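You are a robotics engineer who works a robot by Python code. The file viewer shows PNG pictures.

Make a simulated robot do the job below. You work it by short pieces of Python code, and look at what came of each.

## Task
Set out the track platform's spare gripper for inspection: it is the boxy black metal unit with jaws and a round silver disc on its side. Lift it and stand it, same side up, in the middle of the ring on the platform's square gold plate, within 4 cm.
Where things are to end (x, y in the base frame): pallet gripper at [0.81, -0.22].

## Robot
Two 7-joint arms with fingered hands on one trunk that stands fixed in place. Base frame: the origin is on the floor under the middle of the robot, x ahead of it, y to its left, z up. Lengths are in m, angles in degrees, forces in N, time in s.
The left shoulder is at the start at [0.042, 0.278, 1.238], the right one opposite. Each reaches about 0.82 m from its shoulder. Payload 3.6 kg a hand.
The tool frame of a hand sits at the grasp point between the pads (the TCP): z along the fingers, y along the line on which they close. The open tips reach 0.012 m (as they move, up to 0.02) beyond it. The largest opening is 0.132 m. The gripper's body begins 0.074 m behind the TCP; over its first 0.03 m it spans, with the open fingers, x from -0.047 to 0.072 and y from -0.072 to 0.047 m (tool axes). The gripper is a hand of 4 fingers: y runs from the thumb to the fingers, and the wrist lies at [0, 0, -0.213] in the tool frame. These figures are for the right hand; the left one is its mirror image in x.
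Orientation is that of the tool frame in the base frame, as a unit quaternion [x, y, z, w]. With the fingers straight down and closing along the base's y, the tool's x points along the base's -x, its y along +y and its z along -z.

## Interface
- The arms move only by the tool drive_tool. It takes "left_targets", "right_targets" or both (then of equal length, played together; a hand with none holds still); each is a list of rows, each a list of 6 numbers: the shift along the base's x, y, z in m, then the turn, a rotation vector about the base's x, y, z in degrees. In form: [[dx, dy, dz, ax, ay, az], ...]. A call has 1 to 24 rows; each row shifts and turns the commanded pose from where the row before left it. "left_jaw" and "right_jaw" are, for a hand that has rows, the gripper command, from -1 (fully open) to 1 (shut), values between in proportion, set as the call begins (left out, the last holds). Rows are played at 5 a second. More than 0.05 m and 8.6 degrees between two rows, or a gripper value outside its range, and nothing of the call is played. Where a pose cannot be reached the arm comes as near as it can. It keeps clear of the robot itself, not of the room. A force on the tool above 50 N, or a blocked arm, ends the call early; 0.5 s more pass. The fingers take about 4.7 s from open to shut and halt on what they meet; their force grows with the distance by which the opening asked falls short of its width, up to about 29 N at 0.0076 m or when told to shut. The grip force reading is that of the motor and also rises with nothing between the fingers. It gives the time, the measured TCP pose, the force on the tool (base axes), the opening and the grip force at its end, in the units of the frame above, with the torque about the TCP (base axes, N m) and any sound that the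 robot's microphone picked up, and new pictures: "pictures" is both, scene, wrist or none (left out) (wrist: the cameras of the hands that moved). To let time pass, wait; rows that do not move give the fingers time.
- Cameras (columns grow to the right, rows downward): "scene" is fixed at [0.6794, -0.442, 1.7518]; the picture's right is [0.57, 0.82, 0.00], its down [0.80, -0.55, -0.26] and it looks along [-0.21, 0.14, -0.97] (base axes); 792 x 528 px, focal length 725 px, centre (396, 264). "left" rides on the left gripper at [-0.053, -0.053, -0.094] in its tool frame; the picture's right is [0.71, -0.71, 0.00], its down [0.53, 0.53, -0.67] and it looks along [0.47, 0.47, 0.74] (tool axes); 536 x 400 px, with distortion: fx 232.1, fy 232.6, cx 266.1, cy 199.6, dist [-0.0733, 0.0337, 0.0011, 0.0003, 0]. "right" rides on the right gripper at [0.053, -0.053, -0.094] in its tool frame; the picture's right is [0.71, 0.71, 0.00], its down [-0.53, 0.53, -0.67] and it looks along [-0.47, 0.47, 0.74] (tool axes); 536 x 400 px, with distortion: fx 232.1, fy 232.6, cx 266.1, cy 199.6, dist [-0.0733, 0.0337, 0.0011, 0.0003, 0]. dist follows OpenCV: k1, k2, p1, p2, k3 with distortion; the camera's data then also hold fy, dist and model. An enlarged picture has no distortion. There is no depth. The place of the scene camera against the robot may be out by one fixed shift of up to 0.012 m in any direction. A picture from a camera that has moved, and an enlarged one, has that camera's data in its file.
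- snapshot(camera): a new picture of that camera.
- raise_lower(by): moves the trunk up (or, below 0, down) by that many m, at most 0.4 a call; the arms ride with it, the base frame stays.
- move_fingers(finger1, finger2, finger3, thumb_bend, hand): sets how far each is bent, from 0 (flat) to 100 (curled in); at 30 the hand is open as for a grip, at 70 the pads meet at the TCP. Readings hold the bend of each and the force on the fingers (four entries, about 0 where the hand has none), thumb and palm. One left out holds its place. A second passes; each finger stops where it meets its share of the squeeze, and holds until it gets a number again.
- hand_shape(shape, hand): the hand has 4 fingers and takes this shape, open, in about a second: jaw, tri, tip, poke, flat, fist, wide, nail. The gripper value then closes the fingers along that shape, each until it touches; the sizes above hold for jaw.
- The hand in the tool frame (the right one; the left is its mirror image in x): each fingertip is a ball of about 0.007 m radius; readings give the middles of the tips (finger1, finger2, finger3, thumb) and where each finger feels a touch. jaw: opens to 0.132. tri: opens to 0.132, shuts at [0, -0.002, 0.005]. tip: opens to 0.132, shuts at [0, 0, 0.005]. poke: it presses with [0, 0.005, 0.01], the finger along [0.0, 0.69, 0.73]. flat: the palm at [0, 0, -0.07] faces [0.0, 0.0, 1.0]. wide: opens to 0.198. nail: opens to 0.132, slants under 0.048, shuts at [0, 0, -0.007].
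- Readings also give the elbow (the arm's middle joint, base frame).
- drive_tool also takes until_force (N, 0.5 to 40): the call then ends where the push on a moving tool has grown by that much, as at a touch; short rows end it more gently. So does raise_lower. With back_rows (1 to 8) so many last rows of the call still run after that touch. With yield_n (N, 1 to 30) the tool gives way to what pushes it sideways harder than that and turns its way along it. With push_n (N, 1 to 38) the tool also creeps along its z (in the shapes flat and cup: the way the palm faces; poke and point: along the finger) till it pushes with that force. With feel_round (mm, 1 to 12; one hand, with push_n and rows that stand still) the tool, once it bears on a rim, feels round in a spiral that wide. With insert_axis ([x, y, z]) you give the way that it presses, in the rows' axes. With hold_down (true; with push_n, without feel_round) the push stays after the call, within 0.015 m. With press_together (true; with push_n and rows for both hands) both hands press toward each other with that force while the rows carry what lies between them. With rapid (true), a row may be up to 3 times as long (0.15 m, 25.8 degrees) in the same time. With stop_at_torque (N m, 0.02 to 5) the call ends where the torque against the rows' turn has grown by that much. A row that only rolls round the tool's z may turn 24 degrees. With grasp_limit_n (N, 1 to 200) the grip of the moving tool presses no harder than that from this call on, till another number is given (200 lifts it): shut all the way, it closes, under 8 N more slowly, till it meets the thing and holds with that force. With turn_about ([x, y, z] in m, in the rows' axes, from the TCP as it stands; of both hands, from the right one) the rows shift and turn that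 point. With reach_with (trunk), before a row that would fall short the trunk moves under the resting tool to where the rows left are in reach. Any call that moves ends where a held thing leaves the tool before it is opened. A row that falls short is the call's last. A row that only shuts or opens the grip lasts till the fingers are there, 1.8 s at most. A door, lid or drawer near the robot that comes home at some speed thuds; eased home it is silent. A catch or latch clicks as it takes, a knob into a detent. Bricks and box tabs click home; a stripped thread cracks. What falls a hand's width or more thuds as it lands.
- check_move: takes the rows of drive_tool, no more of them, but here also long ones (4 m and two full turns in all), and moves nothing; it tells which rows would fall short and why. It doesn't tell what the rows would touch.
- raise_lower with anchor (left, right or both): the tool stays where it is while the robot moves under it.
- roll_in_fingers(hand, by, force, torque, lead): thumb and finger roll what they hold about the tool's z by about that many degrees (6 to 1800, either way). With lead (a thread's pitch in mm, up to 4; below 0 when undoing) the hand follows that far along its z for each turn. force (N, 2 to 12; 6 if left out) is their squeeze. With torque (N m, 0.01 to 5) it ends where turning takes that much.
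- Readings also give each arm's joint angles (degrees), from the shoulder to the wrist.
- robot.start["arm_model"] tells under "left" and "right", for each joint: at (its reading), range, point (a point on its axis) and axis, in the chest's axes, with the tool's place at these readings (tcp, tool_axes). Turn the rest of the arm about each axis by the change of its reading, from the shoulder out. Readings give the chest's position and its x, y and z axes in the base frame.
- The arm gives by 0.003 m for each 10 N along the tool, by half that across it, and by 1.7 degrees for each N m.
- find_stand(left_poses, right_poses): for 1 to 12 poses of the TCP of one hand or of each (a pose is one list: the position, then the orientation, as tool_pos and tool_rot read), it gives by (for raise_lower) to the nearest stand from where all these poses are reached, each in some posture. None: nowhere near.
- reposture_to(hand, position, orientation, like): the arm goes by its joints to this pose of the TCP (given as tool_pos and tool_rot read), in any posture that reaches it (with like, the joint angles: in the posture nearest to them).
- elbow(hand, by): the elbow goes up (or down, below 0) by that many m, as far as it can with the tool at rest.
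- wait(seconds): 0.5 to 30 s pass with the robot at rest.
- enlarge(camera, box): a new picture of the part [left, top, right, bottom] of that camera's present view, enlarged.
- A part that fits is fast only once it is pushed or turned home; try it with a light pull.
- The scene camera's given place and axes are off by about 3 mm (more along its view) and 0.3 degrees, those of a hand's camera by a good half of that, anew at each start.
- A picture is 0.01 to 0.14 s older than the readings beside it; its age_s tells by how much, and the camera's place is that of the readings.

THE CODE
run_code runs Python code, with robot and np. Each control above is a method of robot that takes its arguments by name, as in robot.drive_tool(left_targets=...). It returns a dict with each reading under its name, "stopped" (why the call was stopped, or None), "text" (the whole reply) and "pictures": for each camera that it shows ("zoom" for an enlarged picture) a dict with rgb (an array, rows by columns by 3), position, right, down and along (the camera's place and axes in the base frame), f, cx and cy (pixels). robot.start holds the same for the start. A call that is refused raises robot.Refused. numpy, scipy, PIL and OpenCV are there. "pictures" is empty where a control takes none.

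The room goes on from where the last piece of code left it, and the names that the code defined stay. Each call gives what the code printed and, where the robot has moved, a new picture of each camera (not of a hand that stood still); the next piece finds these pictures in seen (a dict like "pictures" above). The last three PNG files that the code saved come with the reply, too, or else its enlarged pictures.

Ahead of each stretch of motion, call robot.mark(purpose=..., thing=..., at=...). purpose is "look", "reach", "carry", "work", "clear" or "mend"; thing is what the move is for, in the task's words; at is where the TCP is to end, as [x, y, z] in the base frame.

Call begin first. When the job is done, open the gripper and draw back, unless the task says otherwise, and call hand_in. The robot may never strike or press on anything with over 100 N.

Request:
begin()

```text
The code runs in /workdir/runs/start0.
time: 0.0
left_tool_pos: [0.4187, -0.0146, 0.9634]
left_tool_rot: [-0.001, 1.0, -0.001, 0.001]
left_ft_force: [0.7, 0.4, -0.9]
left_wrist_torque: [0.02, 0.0, 0.01]
left_width: 0.1319
left_grasp_force: 0.0
left_shape: jaw
left_bend: [30.0, 30.0, 30.0, 30.0]
left_finger forces: [0.0, 0.0, 0.0, 0.1, 0.0, 0.0]
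left_fingertips: [[-0.0729, 0.0006, 0.0046], [0.0004, 0.0726, 0.0051], [0.0731, -0.0002, 0.0053], [0.0007, -0.0725, 0.005]]
left_joint angles: [76.3, 16.4, -67.4, 85.8, -104.4, 93.8, -8.6]
left_elbow: [0.3466, 0.2661, 1.1647]
right_tool_pos: [0.235, -0.3467, 0.8998]
right_tool_rot: [-0.001, 1.0, 0.0, -0.001]
right_ft_force: [-0.1, -0.2, 0.3]
right_wrist_torque: [-0.02, 0.01, 0.0]
right_width: 0.1319
right_grasp_force: 0.0
right_shape: jaw
right_bend: [30.0, 30.0, 30.0, 30.0]
right_finger forces: [0.0, 0.0, 0.0, 0.1, 0.0, 0.1]
right_fingertips: [[0.0722, -0.0003, 0.0048], [0.0003, 0.0724, 0.0053], [-0.0717, -0.0001, 0.0053], [0.0001, -0.0732, 0.0055]]
right_joint angles: [14.1, 82.5, -39.1, 143.8, 64.5, -80.7, -26.8]
right_elbow: [0.0834, -0.5854, 1.1746]
trunk travel left (down, up): [-0.499, 0.176]
chest position: [0.0018, 0.0012, 1.2226]
chest axes: [[0.9999, -0.0006, -0.0109], [0.0006, 1.0, 0.0], [0.0109, -0.0001, 0.9999]]
at 0 s; pictures: scene, right, left
```

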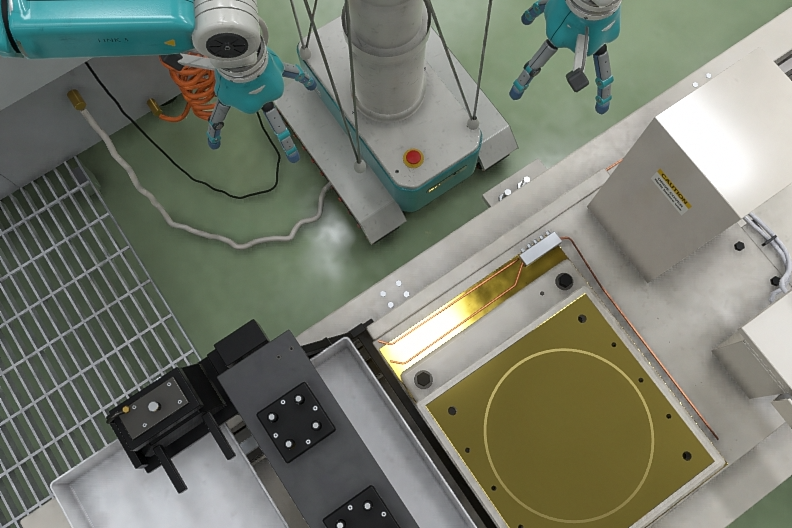

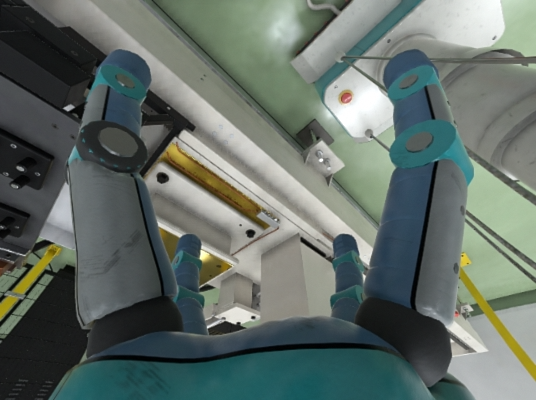

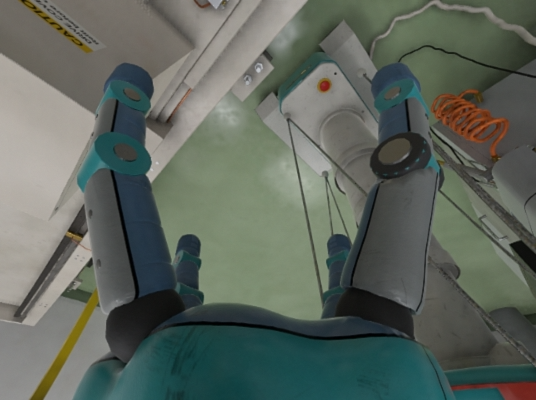

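```python
print(robot.start.keys())
for k,v in robot.start['pictures'].items():
    print(k,{a:b for a,b in v.items() if a!='rgb'})
print(robot.start['arm_model'])
z1=robot.enlarge(camera='scene',box=[70,330,280,510])
z2=robot.enlarge(camera='scene',box=[0,280,400,528])
z3=robot.enlarge(camera='right',box=[0,0,200,200])
```

```text
dict_keys(['stopped', 'text', 'time', 'left_tool_pos', 'left_tool_rot', 'left_ft_force', 'left_wrist_torque', 'left_width', 'left_grasp_force', 'left_shape', 'left_bend', 'left_finger forces', 'left_fingertips', 'left_joint angles', 'left_elbow', 'right_tool_pos', 'right_tool_rot', 'right_ft_force', 'right_wrist_torque', 'right_width', 'right_grasp_force', 'right_shape', 'right_bend', 'right_finger forces', 'right_fingertips', 'right_joint angles', 'right_elbow', 'trunk travel left (down, up)', 'chest position', 'chest axes', 'pictures', 'arm_model'])
scene {'position': array([ 0.6794, -0.442 ,  1.7518]), 'right': array([0.5654, 0.8248, 0.    ]), 'down': array([ 0.7972, -0.5465, -0.2564]), 'along': array([-0.2115,  0.145 , -0.9666]), 'f': 725.3, 'cx': 396.0, 'cy': 264.0, 'age_s': 0.089}
right {'position': array([ 0.1813, -0.4009,  0.9941]), 'right': array([-0.7079,  0.7063, -0.0008]), 'down': array([0.5263, 0.5284, 0.6662]), 'along': array([ 0.4709,  0.4713, -0.7458]), 'f': 232.1, 'cx': 266.1, 'cy': 199.6, 'fy': 232.6, 'dist': array([-0.0733,  0.0337,  0.0011,  0.0003,  0.    ]), 'model': 'radial', 'age_s': 0.102}
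left {'position': array([ 0.4719, -0.0675,  1.0558]), 'right': array([-0.7054, -0.7088,  0.0009]), 'down': array([-0.5278,  0.5261,  0.6668]), 'along': array([-0.4731,  0.4699, -0.7452]), 'f': 232.1, 'cx': 266.1, 'cy': 199.6, 'fy': 232.6, 'dist': array([-0.0733,  0.0337,  0.0011,  0.0003,  0.    ]), 'model': 'radial', 'age_s': 0.083}
{'left': {'at': [76.26, 16.38, -67.4, 85.78, -104.38, 93.84, -8.55], 'range': [[-66.0, 170.0], [-23.0, 147.0], [-147.0, 147.0], [2.0, 144.0], [-164.0, 164.0], [-115.0, 115.0], [-172.0, 172.0]], 'point': [[0.019, 0.2146, 0.0015], [0.0386, 0.2781, 0.0161], [0.1295, 0.2834, -0.0054], [0.344, 0.2669, -0.0532], [0.3858, 0.1797, -0.0536], [0.4152, -0.0134, -0.04], [0.4159, -0.0135, -0.095]], 'axis': [[0.0002, -0.9554, -0.2955], [0.2368, -0.287, 0.9282], [-0.9715, -0.0567, 0.2303], [-0.2238, -0.1026, -0.9692], [-0.1498, 0.9863, -0.0698], [0.9885, 0.151, 0.012], [-0.0123, 0.0009, 0.9999]], 'slides': [False, False, False, False, False, False, False], 'tcp': [0.4178, -0.0136, -0.2528], 'tool_axes': [[-0.9999, -0.0023, -0.0123], [-0.0023, 1.0, -0.0009], [0.0123, -0.0009, -0.9999]]}, 'right': {'at': [14.07, 82.47, -39.14, 143.81, 64.49, -80.73, -26.78], 'range': [[-66.0, 170.0], [-23.0, 147.0], [-147.0, 147.0], [2.0, 144.0], [-164.0, 164.0], [-115.0, 115.0], [-172.0, 172.0]], 'point': [[0.019, -0.2145, 0.0015], [0.0239, -0.2824, 0.0021], [0.0335, -0.3748, -0.009], [0.0817, -0.5863, -0.0475], [0.1454, -0.5187, -0.0741], [0.2325, -0.346, -0.1049], [0.2331, -0.3461, -0.1599]], 'axis': [[-0.0002, -0.9553, 0.2956], [-0.9698, -0.0718, -0.233], [0.1017, -0.9877, -0.1189], [0.4403, -0.0625, 0.8957], [0.4446, 0.8819, -0.157], [0.8936, -0.4487, 0.0102], [0.011, -0.0009, -0.9999]], 'slides': [False, False, False, False, False, False, False], 'tcp': [0.2348, -0.3462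, -0.3177], 'tool_axes': [[-0.9999, -0.002, -0.011], [-0.002, 1.0, -0.001], [0.011, -0.0009, -0.9999]]}}
at 0 s; pictures: 002_zoom.png, 003_zoom.png, 004_zoom.png
```

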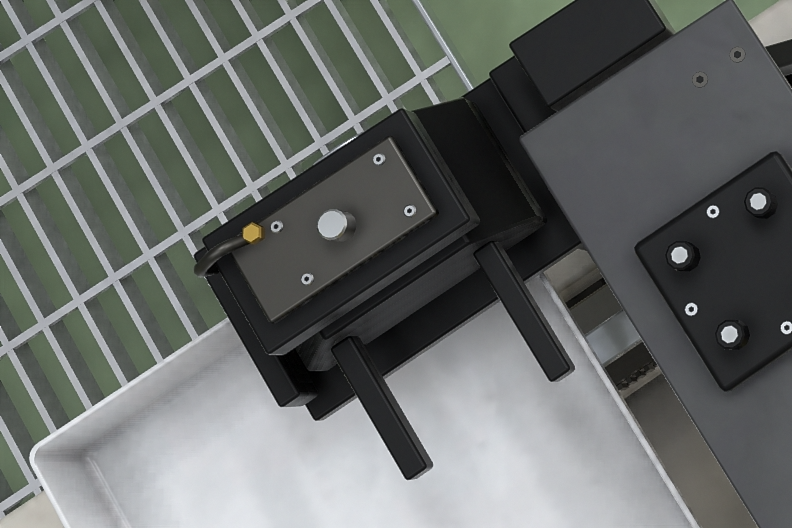

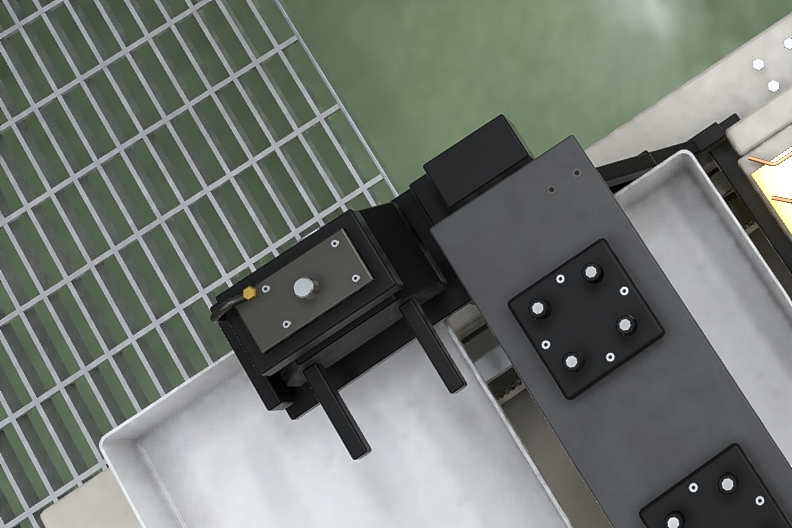

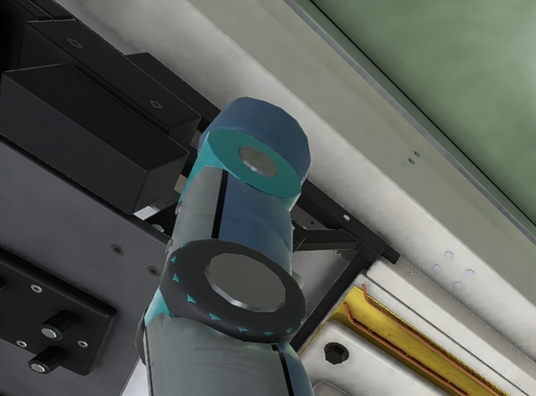

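```python
import cv2
from PIL import Image
S=robot.start['pictures']['scene']; R0=robot.start['pictures']['right']; L0=robot.start['pictures']['left']
def ray(c,u,v):
    if 'dist' in c and c['dist'] is not None:
        K=np.array([[c['f'],0,c['cx']],[0,c.get('fy',c['f']),c['cy']],[0,0,1]])
        x,y=cv2.undistortPoints(np.array([[[u,v]]],float),K,np.array(c['dist']))[0,0]
    else:
        x=(u-c['cx'])/c['f']; y=(v-c['cy'])/c.get('fy',c['f'])
    d=np.array(c['along'])+x*np.array(c['right'])+y*np.array(c['down'])
    return np.array(c['position']),d/np.linalg.norm(d)
def atz(c,u,v,z):
    p,d=ray(c,u,v); return p+d*(z-p[2])/d[2]
def tri(*obs):
    A=np.zeros((3,3));b=np.zeros(3);rs=[]
    for c,u,v in obs:
        p,d=ray(c,u,v);M=np.eye(3)-np.outer(d,d);A+=M;b+=M@p;rs.append((p,M))
    x=np.linalg.solve(A,b)
    return x.round(4),[round(float(np.linalg.norm(M@(x-p))),4) for p,M in rs]
def proj(c,P):
    q=np.array(P)-c['position'];x=q@c['right']/(q@c['along']);y=q@c['down']/(q@c['along'])
    if 'dist' in c and c['dist'] is not None:
        k1,k2,p1,p2,k3=c['dist'];r2=x*x+y*y;s=1+k1*r2+k2*r2*r2
        x,y=x*s+2*p1*x*y+p2*(r2+2*x*x),y*s+p1*(r2+2*y*y)+2*p2*x*y
    return np.array([c['cx']+c['f']*x,c['cy']+c.get('fy',c['f'])*y])
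for z in [.6,.65,.7,.75,.8,.85,.9]:
    print(z,atz(S,569,435,z),atz(S,153,406,z))
Z1=z1['pictures']['zoom'];Z2=z2['pictures']['zoom'];Z3=z3['pictures']['zoom']
for Z in (Z1,Z2,Z3): print({a:b for a,b in Z.items() if a!='rgb'})
print('screws',tri((Z2,552,189),(Z3,117,250)),tri((Z2,577,173),(Z3,154,270)))
print('bolt',tri((S,423,379),(Z3,336,352)),tri((S,564,281),(R0,250,233)))
a=robot.enlarge(camera='scene',box=[380,220,792,528])
b=robot.enlarge(camera='right',box=[130,130,330,330])
c=robot.enlarge(camera='right',box=[0,0,120,100])
```

```text
0.6 [ 0.80423222 -0.20325411  0.6       ] [ 0.40203929 -0.71197365  0.6       ]
0.65 [ 0.79881321 -0.21361814  0.65      ] [ 0.4140796 -0.700254   0.65     ]
0.7 [ 0.79339421 -0.22398217  0.7       ] [ 0.42611992 -0.68853436  0.7       ]
0.75 [ 0.7879752  -0.23434621  0.75      ] [ 0.43816024 -0.67681472  0.75      ]
0.8 [ 0.7825562  -0.24471024  0.8       ] [ 0.45020055 -0.66509508  0.8       ]
0.85 [ 0.77713719 -0.25507428  0.85      ] [ 0.46224087 -0.65337544  0.85      ]
0.9 [ 0.77171818 -0.26543831  0.9       ] [ 0.47428118 -0.6416558   0.9       ]
{'position': array([ 0.6794, -0.442 ,  1.7518]), 'right': array([0.5654, 0.8248, 0.    ]), 'down': array([ 0.7972, -0.5465, -0.2564]), 'along': array([-0.2115,  0.145 , -0.9666]), 'f': 2127.6, 'cx': 1044.3, 'cy': -193.6, 'age_s': 0.089}
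{'position': array([ 0.6794, -0.442 ,  1.7518]), 'right': array([0.5654, 0.8248, 0.    ]), 'down': array([ 0.7972, -0.5465, -0.2564]), 'along': array([-0.2115,  0.145 , -0.9666]), 'f': 1436.2, 'cx': 784.1, 'cy': 5.3, 'age_s': 0.089}
{'position': array([ 0.1813, -0.4009,  0.9941]), 'right': array([-0.7079,  0.7063, -0.0008]), 'down': array([0.5263, 0.5284, 0.6662]), 'along': array([ 0.4709,  0.4713, -0.7458]), 'f': 440.9, 'cx': 535.9, 'cy': 394.7, 'age_s': 0.102}
screws (array([ 0.4687, -0.5068,  0.7095]), [0.0043, 0.0043]) (array([ 0.4689, -0.4857,  0.7076]), [0.0042, 0.0042])
bolt (array([ 0.6022, -0.3393,  0.5342]), [0.0049, 0.0049]) (array([ 0.6039, -0.0416,  0.5326]), [0.005, 0.005])
at 0 s; pictures: 005_zoom.png, 006_zoom.png, 007_zoom.png
```

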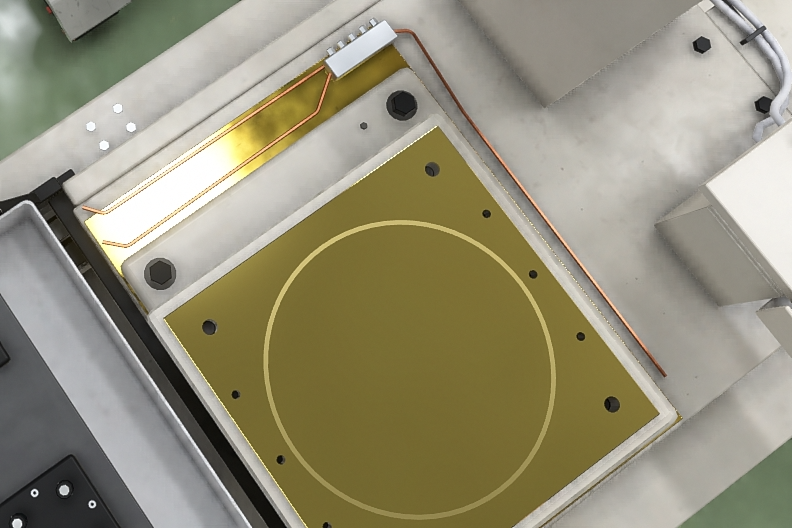

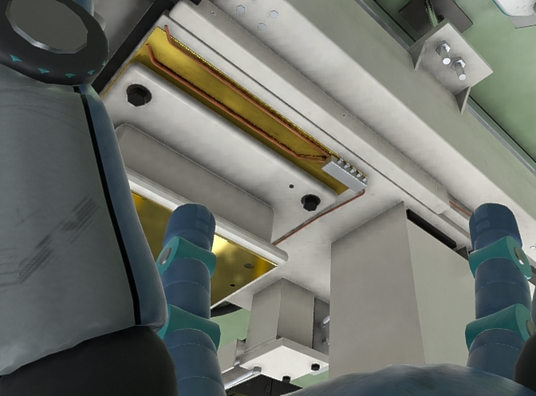

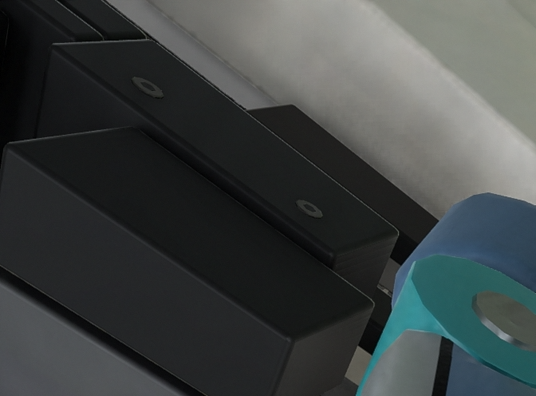

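```python
Za=a['pictures']['zoom'];Zb=b['pictures']['zoom'];Zc=c['pictures']['zoom']
print('plate corner',tri((Za,437,127),(Zb,277,265)))
print('plate hole',tri((Za,432,169),(Zb,247,267)))
from scipy.spatial.transform import Rotation as Rot
from PIL import ImageDraw
def tips(r,h):
    Rm=Rot.from_quat(r[h+'_tool_rot']); return np.array(r[h+'_tool_pos'])+Rm.apply(np.array(r[h+'_fingertips']))
for i,(h,box) in enumerate([('right',[180,60,345,170]),('left',[480,0,660,120])]):
    Z=robot.enlarge(camera='scene',box=box)['pictures']['zoom']
    im=Image.fromarray(Z['rgb']);d=ImageDraw.Draw(im)
    for P in tips(robot.start,h):
        u,v=proj(Z,P);print(h,P,u,v);rr=0.007*Z['f']/((P-Z['position'])@Z['along']);d.ellipse([u-rr,v-rr,u+rr,v+rr],outline='red')
    im.save(f't{i}.png')
    globals()['ZT'+h]=Z
Z=robot.enlarge(camera='scene',box=[95,345,260,500])['pictures']['zoom'];ZG=Z
im=(255*(Z['rgb']/255.)**0.5).astype(np.uint8);Image.fromarray(im).resize((im.shape[1]*2,im.shape[0]*2),Image.LANCZOS).save('g.png');print(im.shape)
```

```text
plate corner (array([ 0.6454, -0.0613,  0.638 ]), [0.0037, 0.0037])
plate hole (array([ 0.6737, -0.0918,  0.6428]), [0.0046, 0.0046])
right [ 0.16279129 -0.34714441  0.89514441] 253.93364713827793 85.85610546634814
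right [ 0.2345446  -0.27430076  0.89450076] 620.645172433494 146.63660054125273
right [ 0.30668931 -0.34665661  0.89435661] 537.7111005409843 490.34954317174834
right [ 0.2350354  -0.41990006  0.89430006] 160.7456658405963 428.55582006573684
left [ 0.49160772 -0.01386325  0.95894447] 538.2144460468872 498.44147365486106
left [0.41816516 0.05798872 0.95815388] 574.376803415027 170.11606468041748
left [ 0.3456113  -0.01495693  0.95795437] 210.29014010380297 112.01100727688731
left [ 0.41815487 -0.0871111   0.95854377] 160.21724186576046 435.1492419572638
(528, 792, 3)
at 0 s; pictures: t0.png, t1.png, g.png
```

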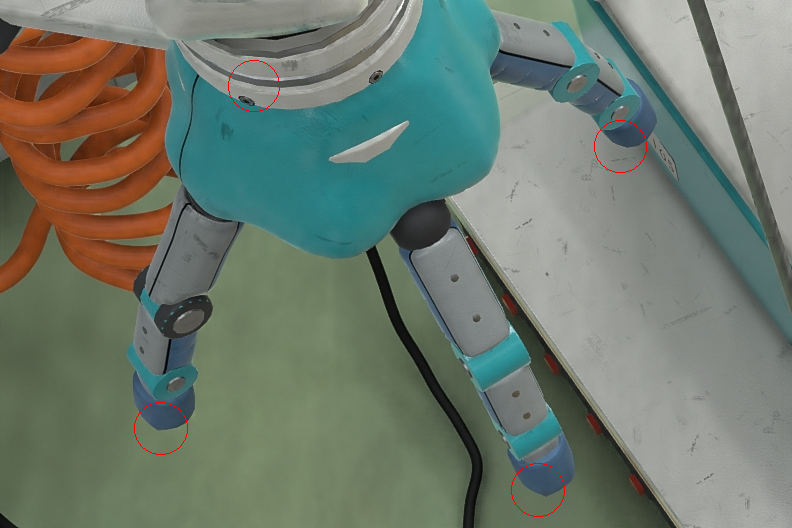

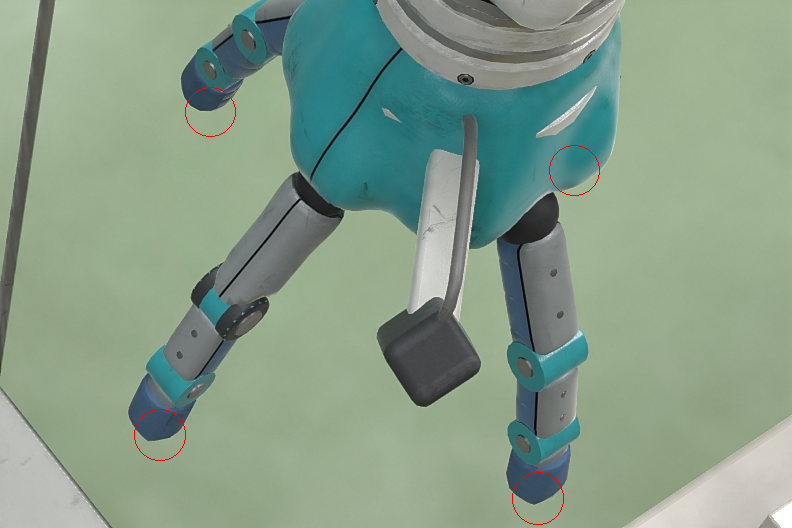

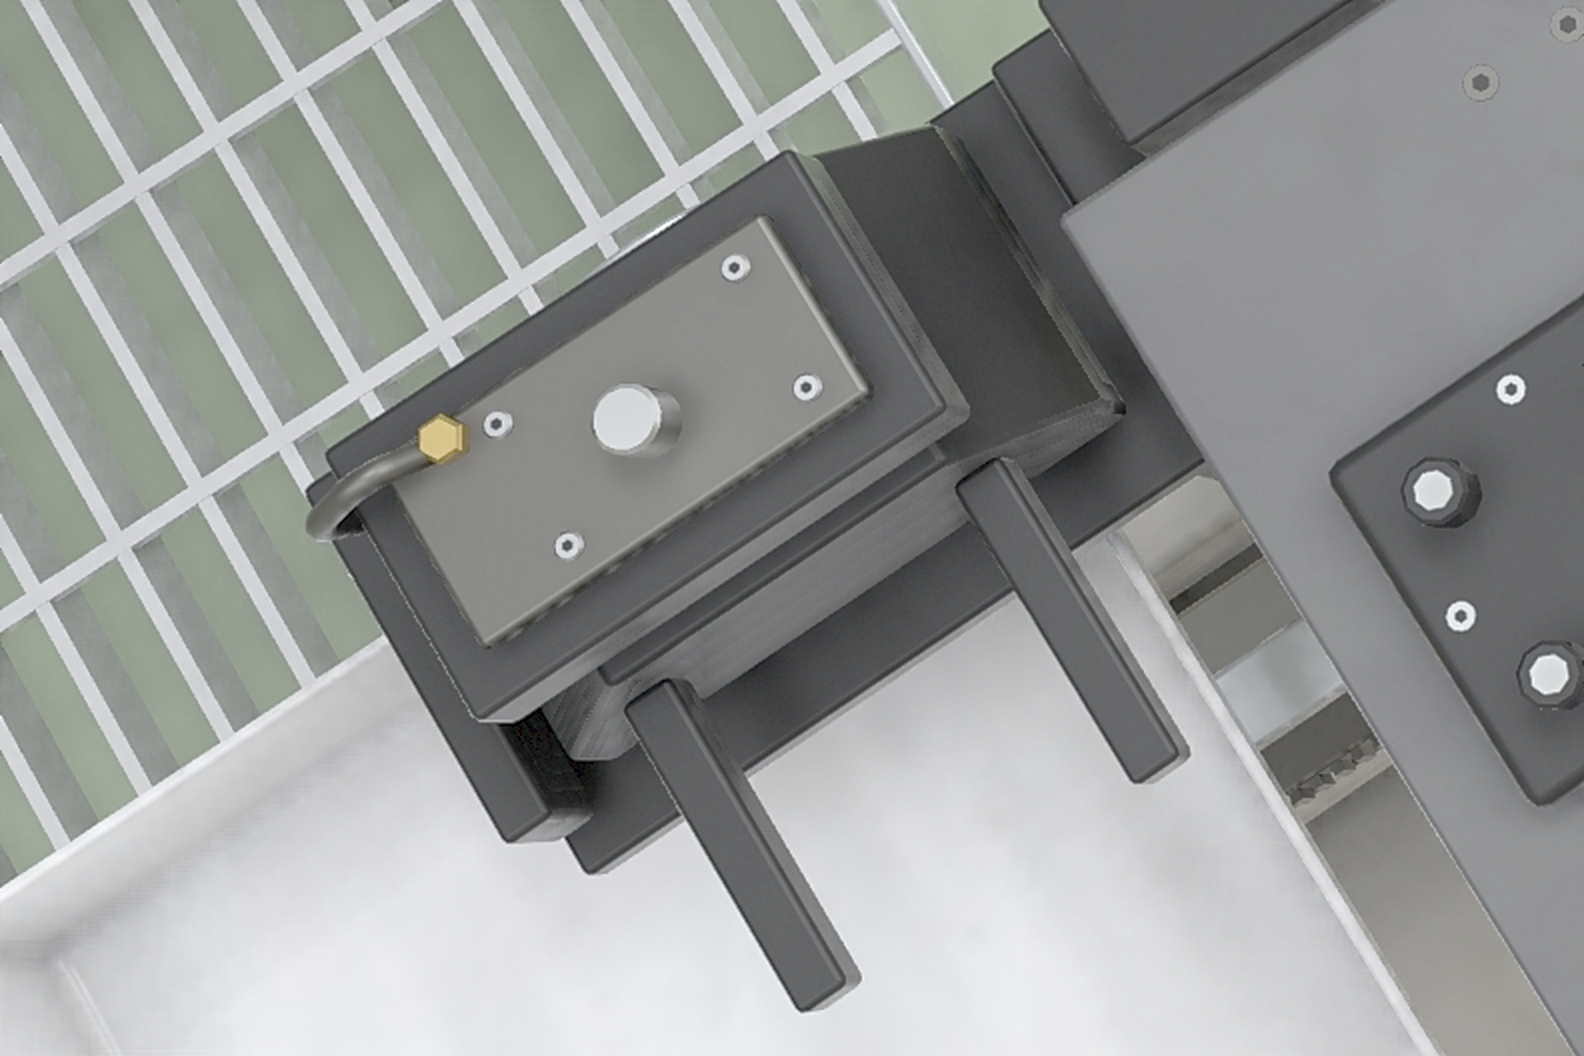

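```python
sh=0.0065*np.array(S['down'])
def cor(c):
    c=dict(c);c['position']=np.array(c['position'])+sh;return c
Sg=cor(ZG)
print('plate corner',tri((cor(Za),437,127),(Zb,277,265)),tri((cor(Za),432,169),(Zb,247,267)))
print('screws',tri((cor(Z2),552,189),(Z3,117,250)),tri((cor(Z2),577,173),(Z3,154,270)))
pts={'A':(790,152),'B':(940,408),'C':(478,718),'D':(328,452),'pin':(627,418),'botB':(1125,410),'botA':(935,125),'botC':(580,760),'jaw1':(1150,770),'jaw2':(820,1000),'shelf':(592,872),'side':(510,840),'side2':(310,487),'fit':(441,438)}
for z in [.62,.65,.68,.74,.77,.8,.83]:
    print(z,{k:tuple(atz(Sg,u/2,v/2,z)[:2].round(3).tolist()) for k,(u,v) in pts.items()})
print(atz(cor(S),569,435,.64))
print(proj(R0,[0.45,-0.67,.78]),proj(L0,[0.45,-0.67,.78]))
```

```text
plate corner (array([ 0.6494, -0.0616,  0.6349]), [0.0009, 0.0009]) (array([ 0.678 , -0.0922,  0.6397]), [0.0019, 0.0019])
screws (array([ 0.4735, -0.5097,  0.7046]), [0.0033, 0.0033]) (array([ 0.4737, -0.4883,  0.7027]), [0.0031, 0.0031])
0.62 {'A': (0.382, -0.65), 'B': (0.451, -0.651), 'C': (0.452, -0.77), 'D': (0.382, -0.769), 'pin': (0.413, -0.71), 'botB': (0.475, -0.617), 'botA': (0.395, -0.62), 'botC': (0.472, -0.756), 'jaw1': (0.545, -0.653), 'jaw2': (0.546, -0.737), 'shelf': (0.494, -0.765), 'side': (0.478, -0.777), 'side2': (0.386, -0.776), 'fit': (0.393, -0.747)}
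0.65 {'A': (0.39, -0.645), 'B': (0.457, -0.646), 'C': (0.458, -0.761), 'D': (0.39, -0.761), 'pin': (0.42, -0.703), 'botB': (0.481, -0.612), 'botA': (0.403, -0.615), 'botC': (0.478, -0.747), 'jaw1': (0.549, -0.647), 'jaw2': (0.55, -0.73), 'shelf': (0.5, -0.757), 'side': (0.484, -0.768), 'side2': (0.394, -0.768), 'fit': (0.401, -0.739)}
0.68 {'A': (0.398, -0.639), 'B': (0.463, -0.64), 'C': (0.464, -0.753), 'D': (0.398, -0.752), 'pin': (0.428, -0.696), 'botB': (0.486, -0.608), 'botA': (0.411, -0.611), 'botC': (0.483, -0.739), 'jaw1': (0.553, -0.642), 'jaw2': (0.553, -0.722), 'shelf': (0.505, -0.748), 'side': (0.489, -0.759), 'side2': (0.402, -0.759), 'fit': (0.409, -0.731)}
0.74 {'A': (0.414, -0.628), 'B': (0.476, -0.629), 'C': (0.476, -0.735), 'D': (0.414, -0.735), 'pin': (0.442, -0.682), 'botB': (0.497, -0.599), 'botA': (0.426, -0.601), 'botC': (0.495, -0.723), 'jaw1': (0.56, -0.631), 'jaw2': (0.561, -0.706), 'shelf': (0.515, -0.731), 'side': (0.5, -0.742), 'side2': (0.418, -0.741), 'fit': (0.424, -0.715)}
0.77 {'A': (0.422, -0.623), 'B': (0.482, -0.624), 'C': (0.482, -0.727), 'D': (0.422, -0.726), 'pin': (0.449, -0.675), 'botB': (0.503, -0.594), 'botA': (0.434, -0.597), 'botC': (0.5, -0.715), 'jaw1': (0.564, -0.625), 'jaw2': (0.565, -0.699), 'shelf': (0.52, -0.723), 'side': (0.506, -0.733), 'side2': (0.426, -0.733), 'fit': (0.432, -0.707)}
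0.8 {'A': (0.43, -0.618), 'B': (0.488, -0.618), 'C': (0.489, -0.718), 'D': (0.43, -0.718), 'pin': (0.456, -0.668), 'botB': (0.508, -0.59), 'botA': (0.442, -0.592), 'botC': (0.506, -0.706), 'jaw1': (0.567, -0.62), 'jaw2': (0.568, -0.691), 'shelf': (0.525, -0.714), 'side': (0.511, -0.724), 'side2': (0.434, -0.724), 'fit': (0.44, -0.699)}
0.83 {'A': (0.438, -0.612), 'B': (0.494, -0.613), 'C': (0.495, -0.71), 'D': (0.438, -0.709), 'pin': (0.464, -0.661), 'botB': (0.514, -0.585), 'botA': (0.449, -0.587), 'botC': (0.512, -0.698), 'jaw1': (0.571, -0.614), 'jaw2': (0.572, -0.683), 'shelf': (0.53, -0.706), 'side': (0.517, -0.715), 'side2': (0.442, -0.715), 'fit': (0.447, -0.691)}
[ 0.80489819 -0.21544304  0.64      ]
[-808.98847138 -205.39848498] [-467209.37689161  518573.67049   ]
at 0 s; pictures: none, as the robot has not moved
```

```python
down=Rot.from_quat([0,1,0,0])
def Q(yaw=0,tilt=0):
    return (Rot.from_euler('y',-tilt,degrees=True)*Rot.from_euler('z',yaw,degrees=True)*down).as_quat().tolist()
for yaw in (0,45,90,-45,-90):
  for tilt in (0,15,30):
    r=robot.find_stand(right_poses=[[0.80,-0.22,0.74]+Q(yaw,tilt)])
    print(yaw,tilt,r['text'] if isinstance(r,dict) else r)
r=robot.find_stand(right_poses=[[0.45,-0.675,0.74]+Q()]);print(r)
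r=robot.find_stand(right_poses=[[0.45,-0.675,0.74]+Q(),[0.45,-0.675,0.88]+Q(),[0.80,-0.22,0.74]+Q(),[0.80,-0.22,0.86]+Q()]);print(r)
```

```text
0 0 by: None
0 15 by: None
0 30 by: None
45 0 by: None
45 15 by: None
45 30 by: None
90 0 by: None
90 15 by: None
90 30 by: None
-45 0 by: None
-45 15 by: None
-45 30 by: None
-90 0 by: None
-90 15 by: None
-90 30 by: None
{'stopped': None, 'text': 'by: -0.3', 'by': -0.3, 'pictures': {}}
{'stopped': None, 'text': 'by: None', 'by': None, 'pictures': {}}
at 0 s; pictures: scene
```

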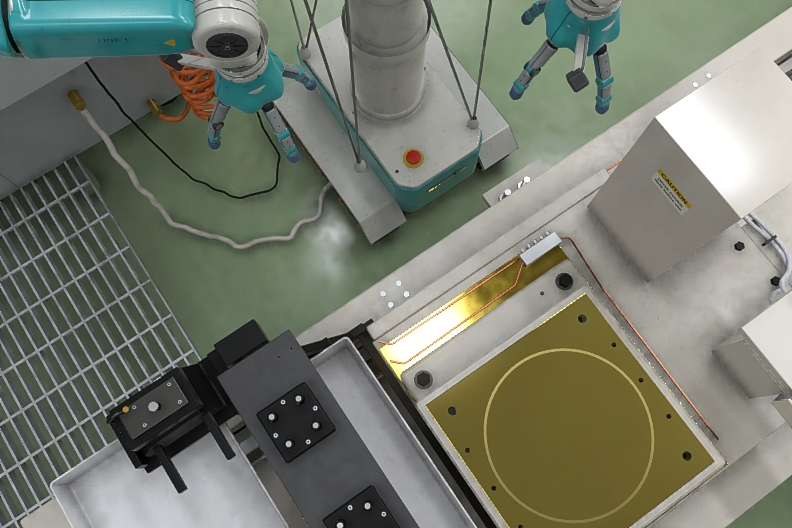

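```python
for x in (0.78,0.80,0.82):
  for tilt in (40,50,60,70,80,90):
    print(x,tilt,[robot.find_stand(right_poses=[[x,-0.22,0.72]+Q(yaw,tilt)])['by'] for yaw in (0,90)])
```

```text
0.78 40 [-0.4, -0.4]
0.78 50 [-0.4, -0.4]
0.78 60 [-0.4, -0.4]
0.78 70 [-0.4, -0.4]
0.78 80 [-0.4, -0.4]
0.78 90 [-0.4, -0.4]
0.8 40 [None, None]
0.8 50 [-0.4, -0.4]
0.8 60 [-0.4, -0.4]
0.8 70 [-0.4, -0.4]
0.8 80 [-0.4, -0.4]
0.8 90 [-0.4, -0.4]
0.82 40 [None, None]
0.82 50 [-0.4, -0.4]
0.82 60 [-0.4, -0.4]
0.82 70 [-0.4, -0.4]
0.82 80 [-0.4, -0.4]
0.82 90 [-0.4, -0.4]
at 0 s; pictures: scene
```

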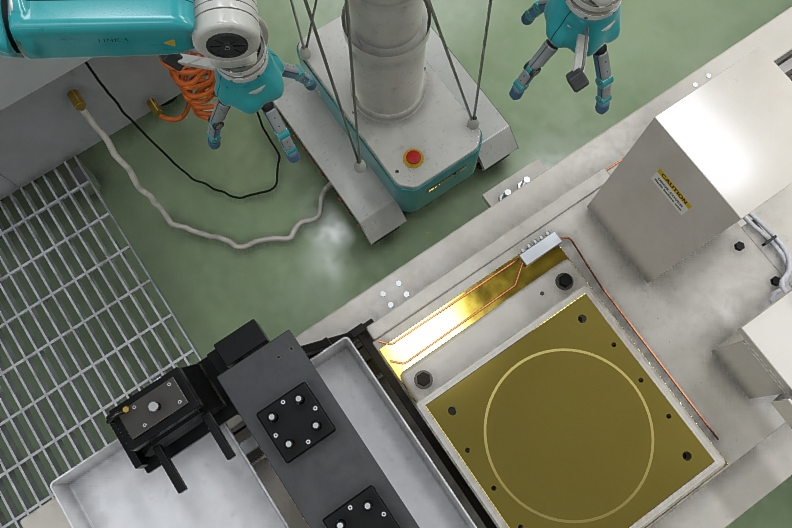

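```python
Zl=robot.enlarge(camera='left',box=[0,0,300,224])['pictures']['zoom']
Zs=robot.enlarge(camera='scene',box=[470,60,792,300])['pictures']['zoom']
Zr=robot.enlarge(camera='right',box=[220,110,420,330])['pictures']['zoom']
print(atz(cor(S),0,190,0),atz(cor(S),160,110,0))
```

```text
[-4.34855114e-01 -9.09990428e-01  2.22044605e-16] [-0.39896326 -0.45963423  0.        ]
at 0 s; pictures: 066_zoom.png, 067_zoom.png, 068_zoom.png
```

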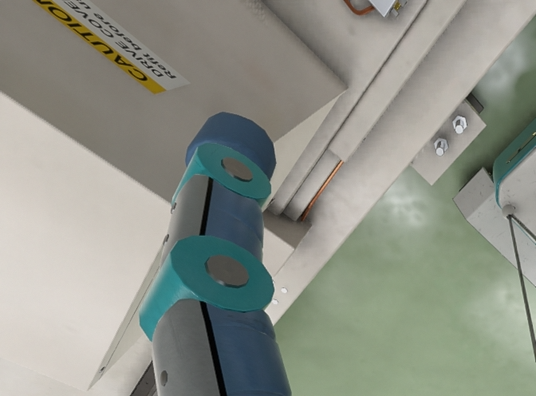

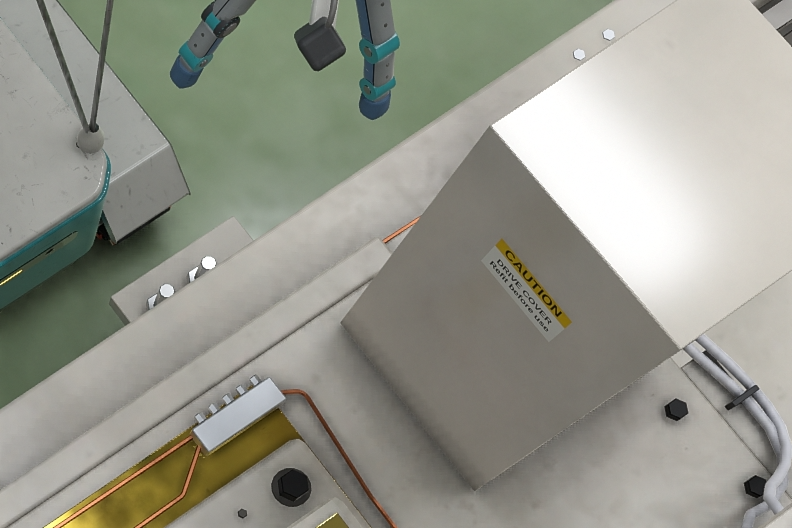

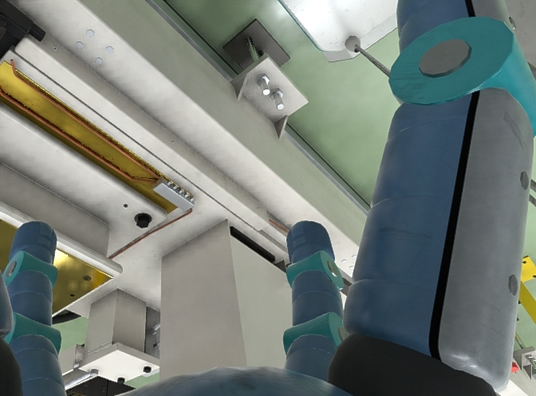

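```python
cs=cor(Zs)
print('cover bottom near',tri((cs,343,322),(Zl,347,89),(Zr,227,220)))
print('bolt',tri((cs,166,291),(Zl,459,122),(Zr,265,92)))
print('label',tri((cs,502,239),(Zl,156,95)))
print('carriage corner',tri((cs,381,240),(Zl,340,157)))
print('track bolts',tri((cs,579,54),(Zl,284,290)))
print('manifold',tri((cs,286,400),(Zl,385,16),(Zr,185,210)))
for z in (.8,.85,.9): print(atz(cs,493,127,z))
for z in (.35,.4,.45): print('track edge',atz(cs,300,208,z),atz(Zl,420,153,z))
from scipy.optimize import least_squares
AM=robot.start['arm_model']
def fk(q,h='right'):
    m=AM[h];Rm=np.eye(3);t=np.zeros(3);P=[]
    for i in range(7):
        p=np.array(m['point'][i]);P.append(Rm@p+t)
        Ri=Rot.from_rotvec(np.array(m['axis'][i])*np.radians(q[i]-m['at'][i])).as_matrix()
        t=t+Rm@(p-Ri@p);Rm=Rm@Ri
    return Rm@np.array(m['tcp'])+t,Rm@np.array(m['tool_axes']).T,np.array(P)
def ori(az,tilt,roll=0):
    # fingers point to azimuth az, tilt from straight down; roll 0: camera on top
    return Rot.from_euler('z',az,degrees=True)*Rot.from_euler('y',-tilt,degrees=True)*Rot.from_euler('z',135+roll,degrees=True)*down
def iks(P,Rg,cz,n=12,h='right'):
    rg=np.array(AM[h]['range']);out=[];rs=np.random.RandomState(0)
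    for k in range(n):
        q0=rs.uniform(rg[:,0],rg[:,1])
        def f(q):
            p,Rm,J=fk(q,h);return np.r_[p+[0,0,cz]-P,0.2*Rot.from_matrix(Rm@Rg.as_matrix().T).as_rotvec()]
        s=least_squares(f,q0,bounds=(rg[:,0],rg[:,1]),max_nfev=60)
        if s.cost<1e-7: out.append((s.x.round(0).tolist(),(fk(s.x,h)[2][3]+[0,0,cz]).round(2).tolist()))
    return out
print(ori(-90,55).as_matrix().round(2))
for P,az in (([0.45,-0.68,0.73],-90),([0.81,-0.23,0.73],0)):
    print(P)
    for o in iks(np.array(P),ori(az,55),0.83): print('  ',o)
```

```text
cover bottom near (array([0.5203, 0.0906, 0.5027]), [0.0008, 0.0008, 0.0006])
bolt (array([0.3673, 0.0658, 0.2608]), [0.0058, 0.0081, 0.003])
label (array([0.5708, 0.088 , 0.7893]), [0.0007, 0.0007])
carriage corner (array([0.4849, 0.1497, 0.5292]), [0.0007, 0.0007])
track bolts (array([0.4356, 0.4372, 0.4632]), [0.0014, 0.0014])
manifold (array([0.54  , 0.0037, 0.5168]), [0.0078, 0.0127, 0.0059])
[0.50852908 0.12664576 0.8       ]
[0.51779371 0.09653431 0.85      ]
[0.52705834 0.06642285 0.9       ]
track edge [0.38666022 0.19343411 0.35      ] [0.39973596 0.12559199 0.35      ]
track edge [0.39729926 0.17061535 0.4       ] [0.40484818 0.11191305 0.4       ]
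track edge [0.40793831 0.14779658 0.45      ] [0.40996039 0.0982341  0.45      ]
[[-0.71 -0.71  0.  ]
 [-0.41  0.41 -0.82]
 [ 0.58 -0.58 -0.57]]
[0.45, -0.68, 0.73]
   ([-64.0, 143.0, 36.0, 78.0, 75.0, -75.0, -110.0], [0.19, -0.49, 0.98])
   ([62.0, 8.0, 63.0, 88.0, 105.0, 73.0, -22.0], [0.32, -0.29, 0.71])
   ([45.0, 23.0, 35.0, 88.0, -51.0, -96.0, 170.0], [0.27, -0.39, 0.66])
   ([60.0, 9.0, 60.0, 88.0, -73.0, -76.0, 158.0], [0.31, -0.3, 0.7])
   ([36.0, 46.0, 10.0, 87.0, -19.0, -112.0, -168.0], [0.21, -0.49, 0.69])
   ([35.0, 56.0, -1.0, 87.0, -4.0, -114.0, -157.0], [0.19, -0.52, 0.72])
   ([50.0, 17.0, 44.0, 88.0, -59.0, -89.0, 165.0], [0.29, -0.35, 0.67])
   ([118.0, 25.0, 147.0, 87.0, 153.0, -22.0, -131.0], [0.32, -0.29, 1.0])
[0.81, -0.23, 0.73]
   ([94.0, 1.0, 105.0, 25.0, -75.0, -37.0, 121.0], [0.35, -0.22, 0.85])
   ([81.0, 8.0, 25.0, 24.0, -12.0, -48.0, 138.0], [0.35, -0.25, 0.82])
   ([81.0, 17.0, -23.0, 24.0, -154.0, 47.0, -28.0], [0.35, -0.27, 0.82])
   ([101.0, 6.0, 146.0, 24.0, 63.0, 27.0, -57.0], [0.35, -0.22, 0.87])
at 0 s; pictures: none, as the robot has not moved
```

```python
last=robot.start
def pose(r=None,h='right'):
    r=r or last;return np.array(r[h+'_tool_pos']),Rot.from_quat(r[h+'_tool_rot'])
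def rows_to(p0,R0_,p1,R1,step=0.035,ang=6.5,n=None,ease=True):
    d=np.array(p1)-p0;rv=(R1*R0_.inv()).as_rotvec(degrees=True)
    n=n or max(2,int(np.ceil(max(np.linalg.norm(d)/step,np.linalg.norm(rv)/ang)))+(1 if ease else 0))
    w=np.ones(n)
    if ease and n>3: w[0]=w[-1]=.5
    w/=w.sum()
    return [(np.r_[d,rv]*k).tolist() for k in w]
def camat(P,Rm):
    c=dict(R0);c['position']=np.array(P)+Rm.apply([.053,-.053,-.094]);c['right']=Rm.apply([.7071,.7071,0]);c['down']=Rm.apply([-.527,.527,-.667]);c['along']=Rm.apply([.4714,.4714,.745]);return c
box=[[x,y,z] for x in (.41,.49) for y in (-.62,-.74) for z in (.64,.78)]+[[.56,-.635,.71],[.56,-.71,.71]]
p0,Rr0=pose()
for P,yaw,t in (([.34,-.56,.87],-45,25),([.34,-.56,.87],-45,40),([.35,-.60,.87],-45,30),([.35,-.60,.87],-25,30)):
    Rm=Rot.from_euler('x',-t,degrees=True)*Rot.from_euler('z',yaw,degrees=True)*down
    print(P,yaw,t,Rm.apply([0,0,1]).round(2),[proj(camat(P,Rm),b).round().tolist() for b in box])
    print(robot.check_move(right_targets=rows_to(p0,Rr0,P,Rm))['text'])
    for cz in (1.05,.87):
        print(cz,[o for o in iks(np.array(P),Rm,cz,n=10) if o[0][5]<0][:4])
```

```text
[0.34, -0.56, 0.87] -45 25 [ 0.   -0.42 -0.91] [[302.0, 107.0], [239.0, 156.0], [204.0, 62.0], [-6.0, 70.0], [302.0, 156.0], [239.0, 256.0], [203.0, 118.0], [-3.0, 200.0], [266.0, 245.0], [179.0, 223.0]]
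every row is in reach
right fingertips at the last pose, as now bent (base frame): [[0.288, -0.516, 0.846], [0.39, -0.516, 0.846], [0.39, -0.608, 0.889], [0.288, -0.609, 0.889]]
1.05 [([66.0, -7.0, 76.0, 118.0, -72.0, -95.0, -135.0], [0.31, -0.22, 0.93]), ([87.0, -7.0, 100.0, 118.0, -82.0, -74.0, -140.0], [0.33, -0.18, 1.02]), ([51.0, -0.0, 59.0, 118.0, -62.0, -112.0, -128.0], [0.28, -0.27, 0.87])]
0.87 [([95.0, 4.0, 75.0, 109.0, -99.0, -96.0, -142.0], [0.35, -0.22, 0.91]), ([88.0, 6.0, 67.0, 109.0, -94.0, -104.0, -143.0], [0.35, -0.25, 0.88]), ([92.0, 5.0, 72.0, 109.0, -97.0, -99.0, -143.0], [0.35, -0.23, 0.9])]
[0.34, -0.56, 0.87] -45 40 [-0.   -0.64 -0.77] [[344.0, 124.0], [284.0, 161.0], [274.0, 84.0], [149.0, 86.0], [345.0, 170.0], [284.0, 248.0], [274.0, 129.0], [148.0, 173.0], [312.0, 244.0], [254.0, 211.0]]
every row is in reach
right fingertips at the last pose, as now bent (base frame): [[0.289, -0.524, 0.835], [0.39, -0.524, 0.835], [0.39, -0.602, 0.901], [0.288, -0.602, 0.901]]
1.05 [([36.0, -1.0, 43.0, 122.0, -58.0, -108.0, -116.0], [0.23, -0.28, 0.81]), ([56.0, -15.0, 66.0, 123.0, -70.0, -86.0, -127.0], [0.27, -0.19, 0.88]), ([32.0, 5.0, 37.0, 122.0, -53.0, -114.0, -112.0], [0.21, -0.31, 0.8]), ([33.0, 4.0, 38.0, 122.0, -54.0, -113.0, -113.0], [0.21, -0.3, 0.8])]
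0.87 [([66.0, 10.0, 44.0, 116.0, -80.0, -115.0, -139.0], [0.33, -0.29, 0.77]), ([88.0, -5.0, 70.0, 117.0, -95.0, -85.0, -140.0], [0.34, -0.19, 0.86]), ([67.0, 9.0, 45.0, 116.0, -81.0, -113.0, -140.0], [0.33, -0.29, 0.78]), ([66.0, 10.0, 45.0, 116.0, -80.0, -114.0, -139.0], [0.33, -0.29, 0.78])]
[0.35, -0.6, 0.87] -45 30 [ 0.   -0.5  -0.87] [[343.0, 120.0], [308.0, 168.0], [261.0, 78.0], [134.0, 94.0], [343.0, 166.0], [308.0, 258.0], [261.0, 129.0], [132.0, 198.0], [318.0, 248.0], [249.0, 223.0]]
every row is in reach
right fingertips at the last pose, as now bent (base frame): [[0.299, -0.558, 0.842], [0.4, -0.558, 0.842], [0.401, -0.646, 0.893], [0.298, -0.646, 0.893]]
1.05 [([18.0, 93.0, -19.0, 111.0, 65.0, -99.0, -21.0], [0.08, -0.59, 1.07]), ([63.0, -2.0, 75.0, 113.0, -69.0, -92.0, -133.0], [0.31, -0.24, 0.91]), ([50.0, 3.0, 61.0, 113.0, -60.0, -105.0, -126.0], [0.28, -0.28, 0.87]), ([50.0, 3.0, 60.0, 113.0, -59.0, -106.0, -126.0], [0.28, -0.29, 0.86])]
0.87 [([58.0, 102.0, -36.0, 103.0, 79.0, -115.0, -33.0], [0.09, -0.58, 0.97]), ([91.0, 8.0, 74.0, 105.0, -94.0, -93.0, -141.0], [0.35, -0.25, 0.9]), ([74.0, 17.0, 55.0, 104.0, -79.0, -114.0, -140.0], [0.34, -0.32, 0.82]), ([74.0, 17.0, 55.0, 104.0, -79.0, -114.0, -140.0], [0.34, -0.32, 0.82])]
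[0.35, -0.6, 0.87] -25 30 [ 0.   -0.5  -0.87] [[326.0, 133.0], [275.0, 172.0], [242.0, 69.0], [94.0, 44.0], [306.0, 178.0], [225.0, 275.0], [214.0, 112.0], [0.0, 140.0], [232.0, 266.0], [141.0, 210.0]]
every row is in reach
right fingertips at the last pose, as now bent (base frame): [[0.284, -0.576, 0.852], [0.38, -0.546, 0.835], [0.415, -0.628, 0.883], [0.319, -0.66, 0.901]]
1.05 [([11.0, 79.0, -2.0, 111.0, 54.0, -112.0, -49.0], [0.08, -0.59, 1.0]), ([64.0, -3.0, 76.0, 113.0, -70.0, -90.0, -153.0], [0.31, -0.24, 0.92]), ([72.0, -4.0, 85.0, 113.0, -74.0, -83.0, -156.0], [0.32, -0.22, 0.95]), ([43.0, 8.0, 53.0, 113.0, -53.0, -113.0, -141.0], [0.26, -0.32, 0.84])]
0.87 [([77.0, 14.0, 59.0, 104.0, -83.0, -109.0, -160.0], [0.35, -0.3, 0.84]), ([75.0, 15.0, 57.0, 104.0, -81.0, -112.0, -160.0], [0.34, -0.31, 0.83])]
at 0 s; pictures: scene
```

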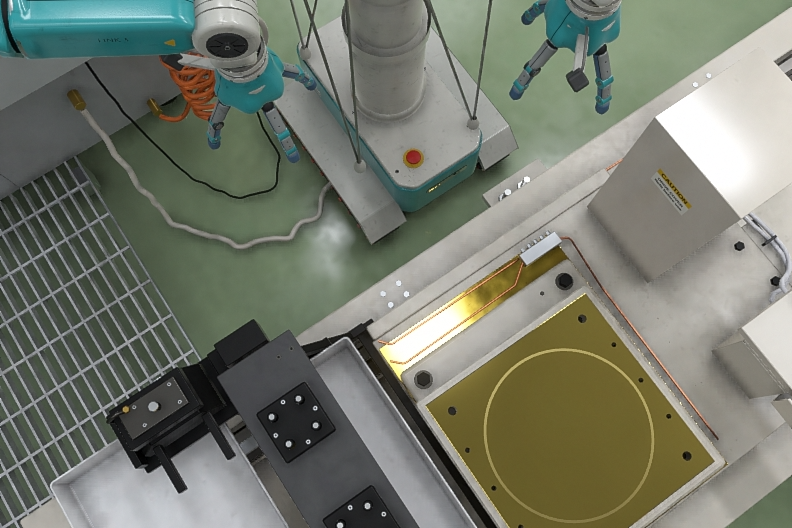

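```python
P1=[.34,-.555,.85];R1=Rot.from_euler('x',-38,degrees=True)*Rot.from_euler('z',-50,degrees=True)*down
rows=rows_to(p0,Rr0,P1,R1)
t=robot.check_move(right_targets=rows)['text'];print(t)
if t.startswith('every row'):
    robot.mark(purpose='reach',thing='spare gripper',at=P1)
    last=robot.drive_tool(right_targets=rows,pictures='wrist');print(last['text'])
    W1=last['pictures']['right']
    print([proj(W1,b).round().tolist() for b in box])
```

```text
every row is in reach
right fingertips at the last pose, as now bent (base frame): [[0.293, -0.514, 0.814], [0.395, -0.521, 0.819], [0.386, -0.601, 0.882], [0.284, -0.594, 0.877]]
time: 2.8
left_tool_pos: [0.4187, -0.0141, 0.9631]
left_tool_rot: [-0.001, 1.0, -0.001, 0.001]
left_ft_force: [0.0, 0.2, -0.1]
left_wrist_torque: [0.01, -0.01, 0.05]
left_width: 0.1319
left_grasp_force: 0.1
left_shape: jaw
left_bend: [30.0, 30.0, 30.0, 30.0]
left_finger forces: [0.0, 0.1, 0.1, 0.1, 0.1, 0.1]
left_fingertips: [[-0.0729, 0.0006, 0.0046], [0.0004, 0.0726, 0.0051], [0.0731, -0.0002, 0.0053], [0.0007, -0.0725, 0.005]]
left_joint angles: [76.2, 16.5, -67.4, 85.8, -104.4, 93.8, -8.6]
left_elbow: [0.3495, 0.2676, 1.1658]
right_tool_pos: [0.34, -0.5547, 0.8497]
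right_tool_rot: [0.398, 0.857, -0.296, 0.139]
right_ft_force: [0.3, -0.1, 0.5]
right_wrist_torque: [-0.01, 0.01, 0.0]
right_width: 0.1319
right_grasp_force: 0.0
right_shape: jaw
right_bend: [30.0, 30.0, 30.0, 30.0]
right_finger forces: [0.1, 0.0, 0.1, 0.0, 0.0, 0.0]
right_fingertips: [[0.0722, -0.0003, 0.0048], [0.0003, 0.0724, 0.0053], [-0.0717, -0.0001, 0.0053], [0.0001, -0.0732, 0.0055]]
right_joint angles: [18.5, 71.5, -44.4, 108.6, 34.7, -96.3, 0.8]
right_elbow: [0.1094, -0.5681, 1.124]
right joints allow a turn about the tool's z of: [260.0, -190.0]
trunk travel left (down, up): [-0.499, 0.176]
chest position: [0.0019, 0.0011, 1.2226]
chest axes: [[0.9999, -0.0005, -0.011], [0.0005, 1.0, 0.0001], [0.011, -0.0001, 0.9999]]
[[328.0, 129.0], [265.0, 183.0], [261.0, 114.0], [192.0, 152.0], [324.0, 176.0], [270.0, 233.0], [265.0, 156.0], [208.0, 198.0], [292.0, 229.0], [257.0, 211.0]]
at 3 s; pictures: scene, right
```

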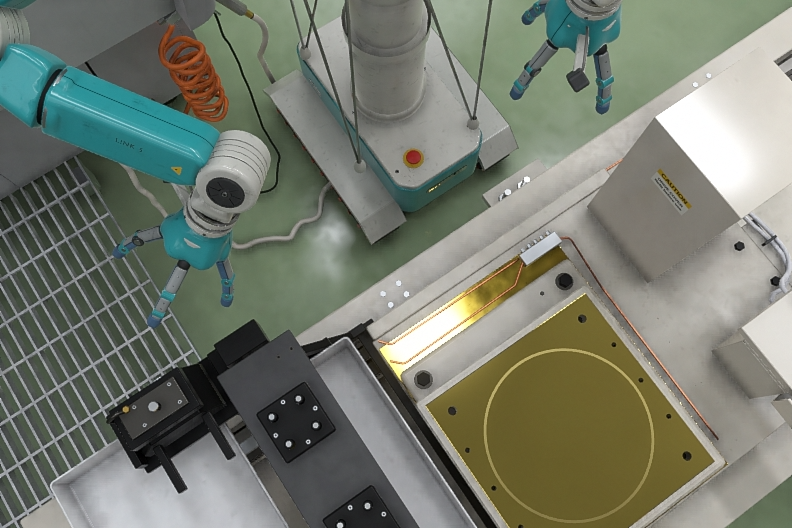

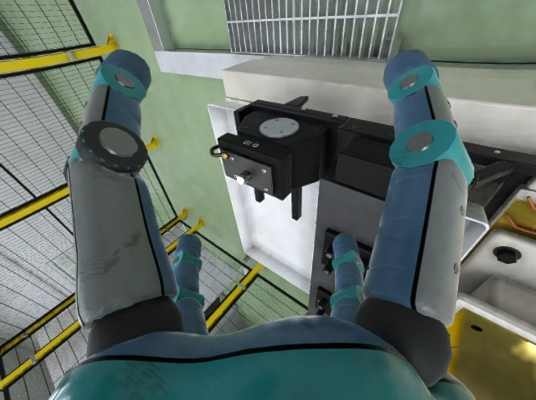

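```python
ZW=robot.enlarge(camera='right',box=[190,90,370,225])['pictures']['zoom']
def show(Z,name,s=3,g=.5):
    im=(255*(Z['rgb']/255.)**g).astype(np.uint8);I=Image.fromarray(im).resize((im.shape[1]*s,im.shape[0]*s),Image.LANCZOS);I.save(name);return I
show(ZW,'w.png');print(ZW['rgb'].shape,{a:b for a,b in ZW.items() if a!='rgb'})
```

```text
(396, 536, 3) {'position': array([ 0.2644, -0.4931,  0.9191]), 'right': array([ 0.0827,  0.7828, -0.6167]), 'down': array([0.7399, 0.3663, 0.5642]), 'along': array([ 0.6677, -0.503 , -0.549 ]), 'f': 664.7, 'cx': 226.5, 'cy': 322.1, 'age_s': 0.098}
at 3 s; pictures: w.png
```

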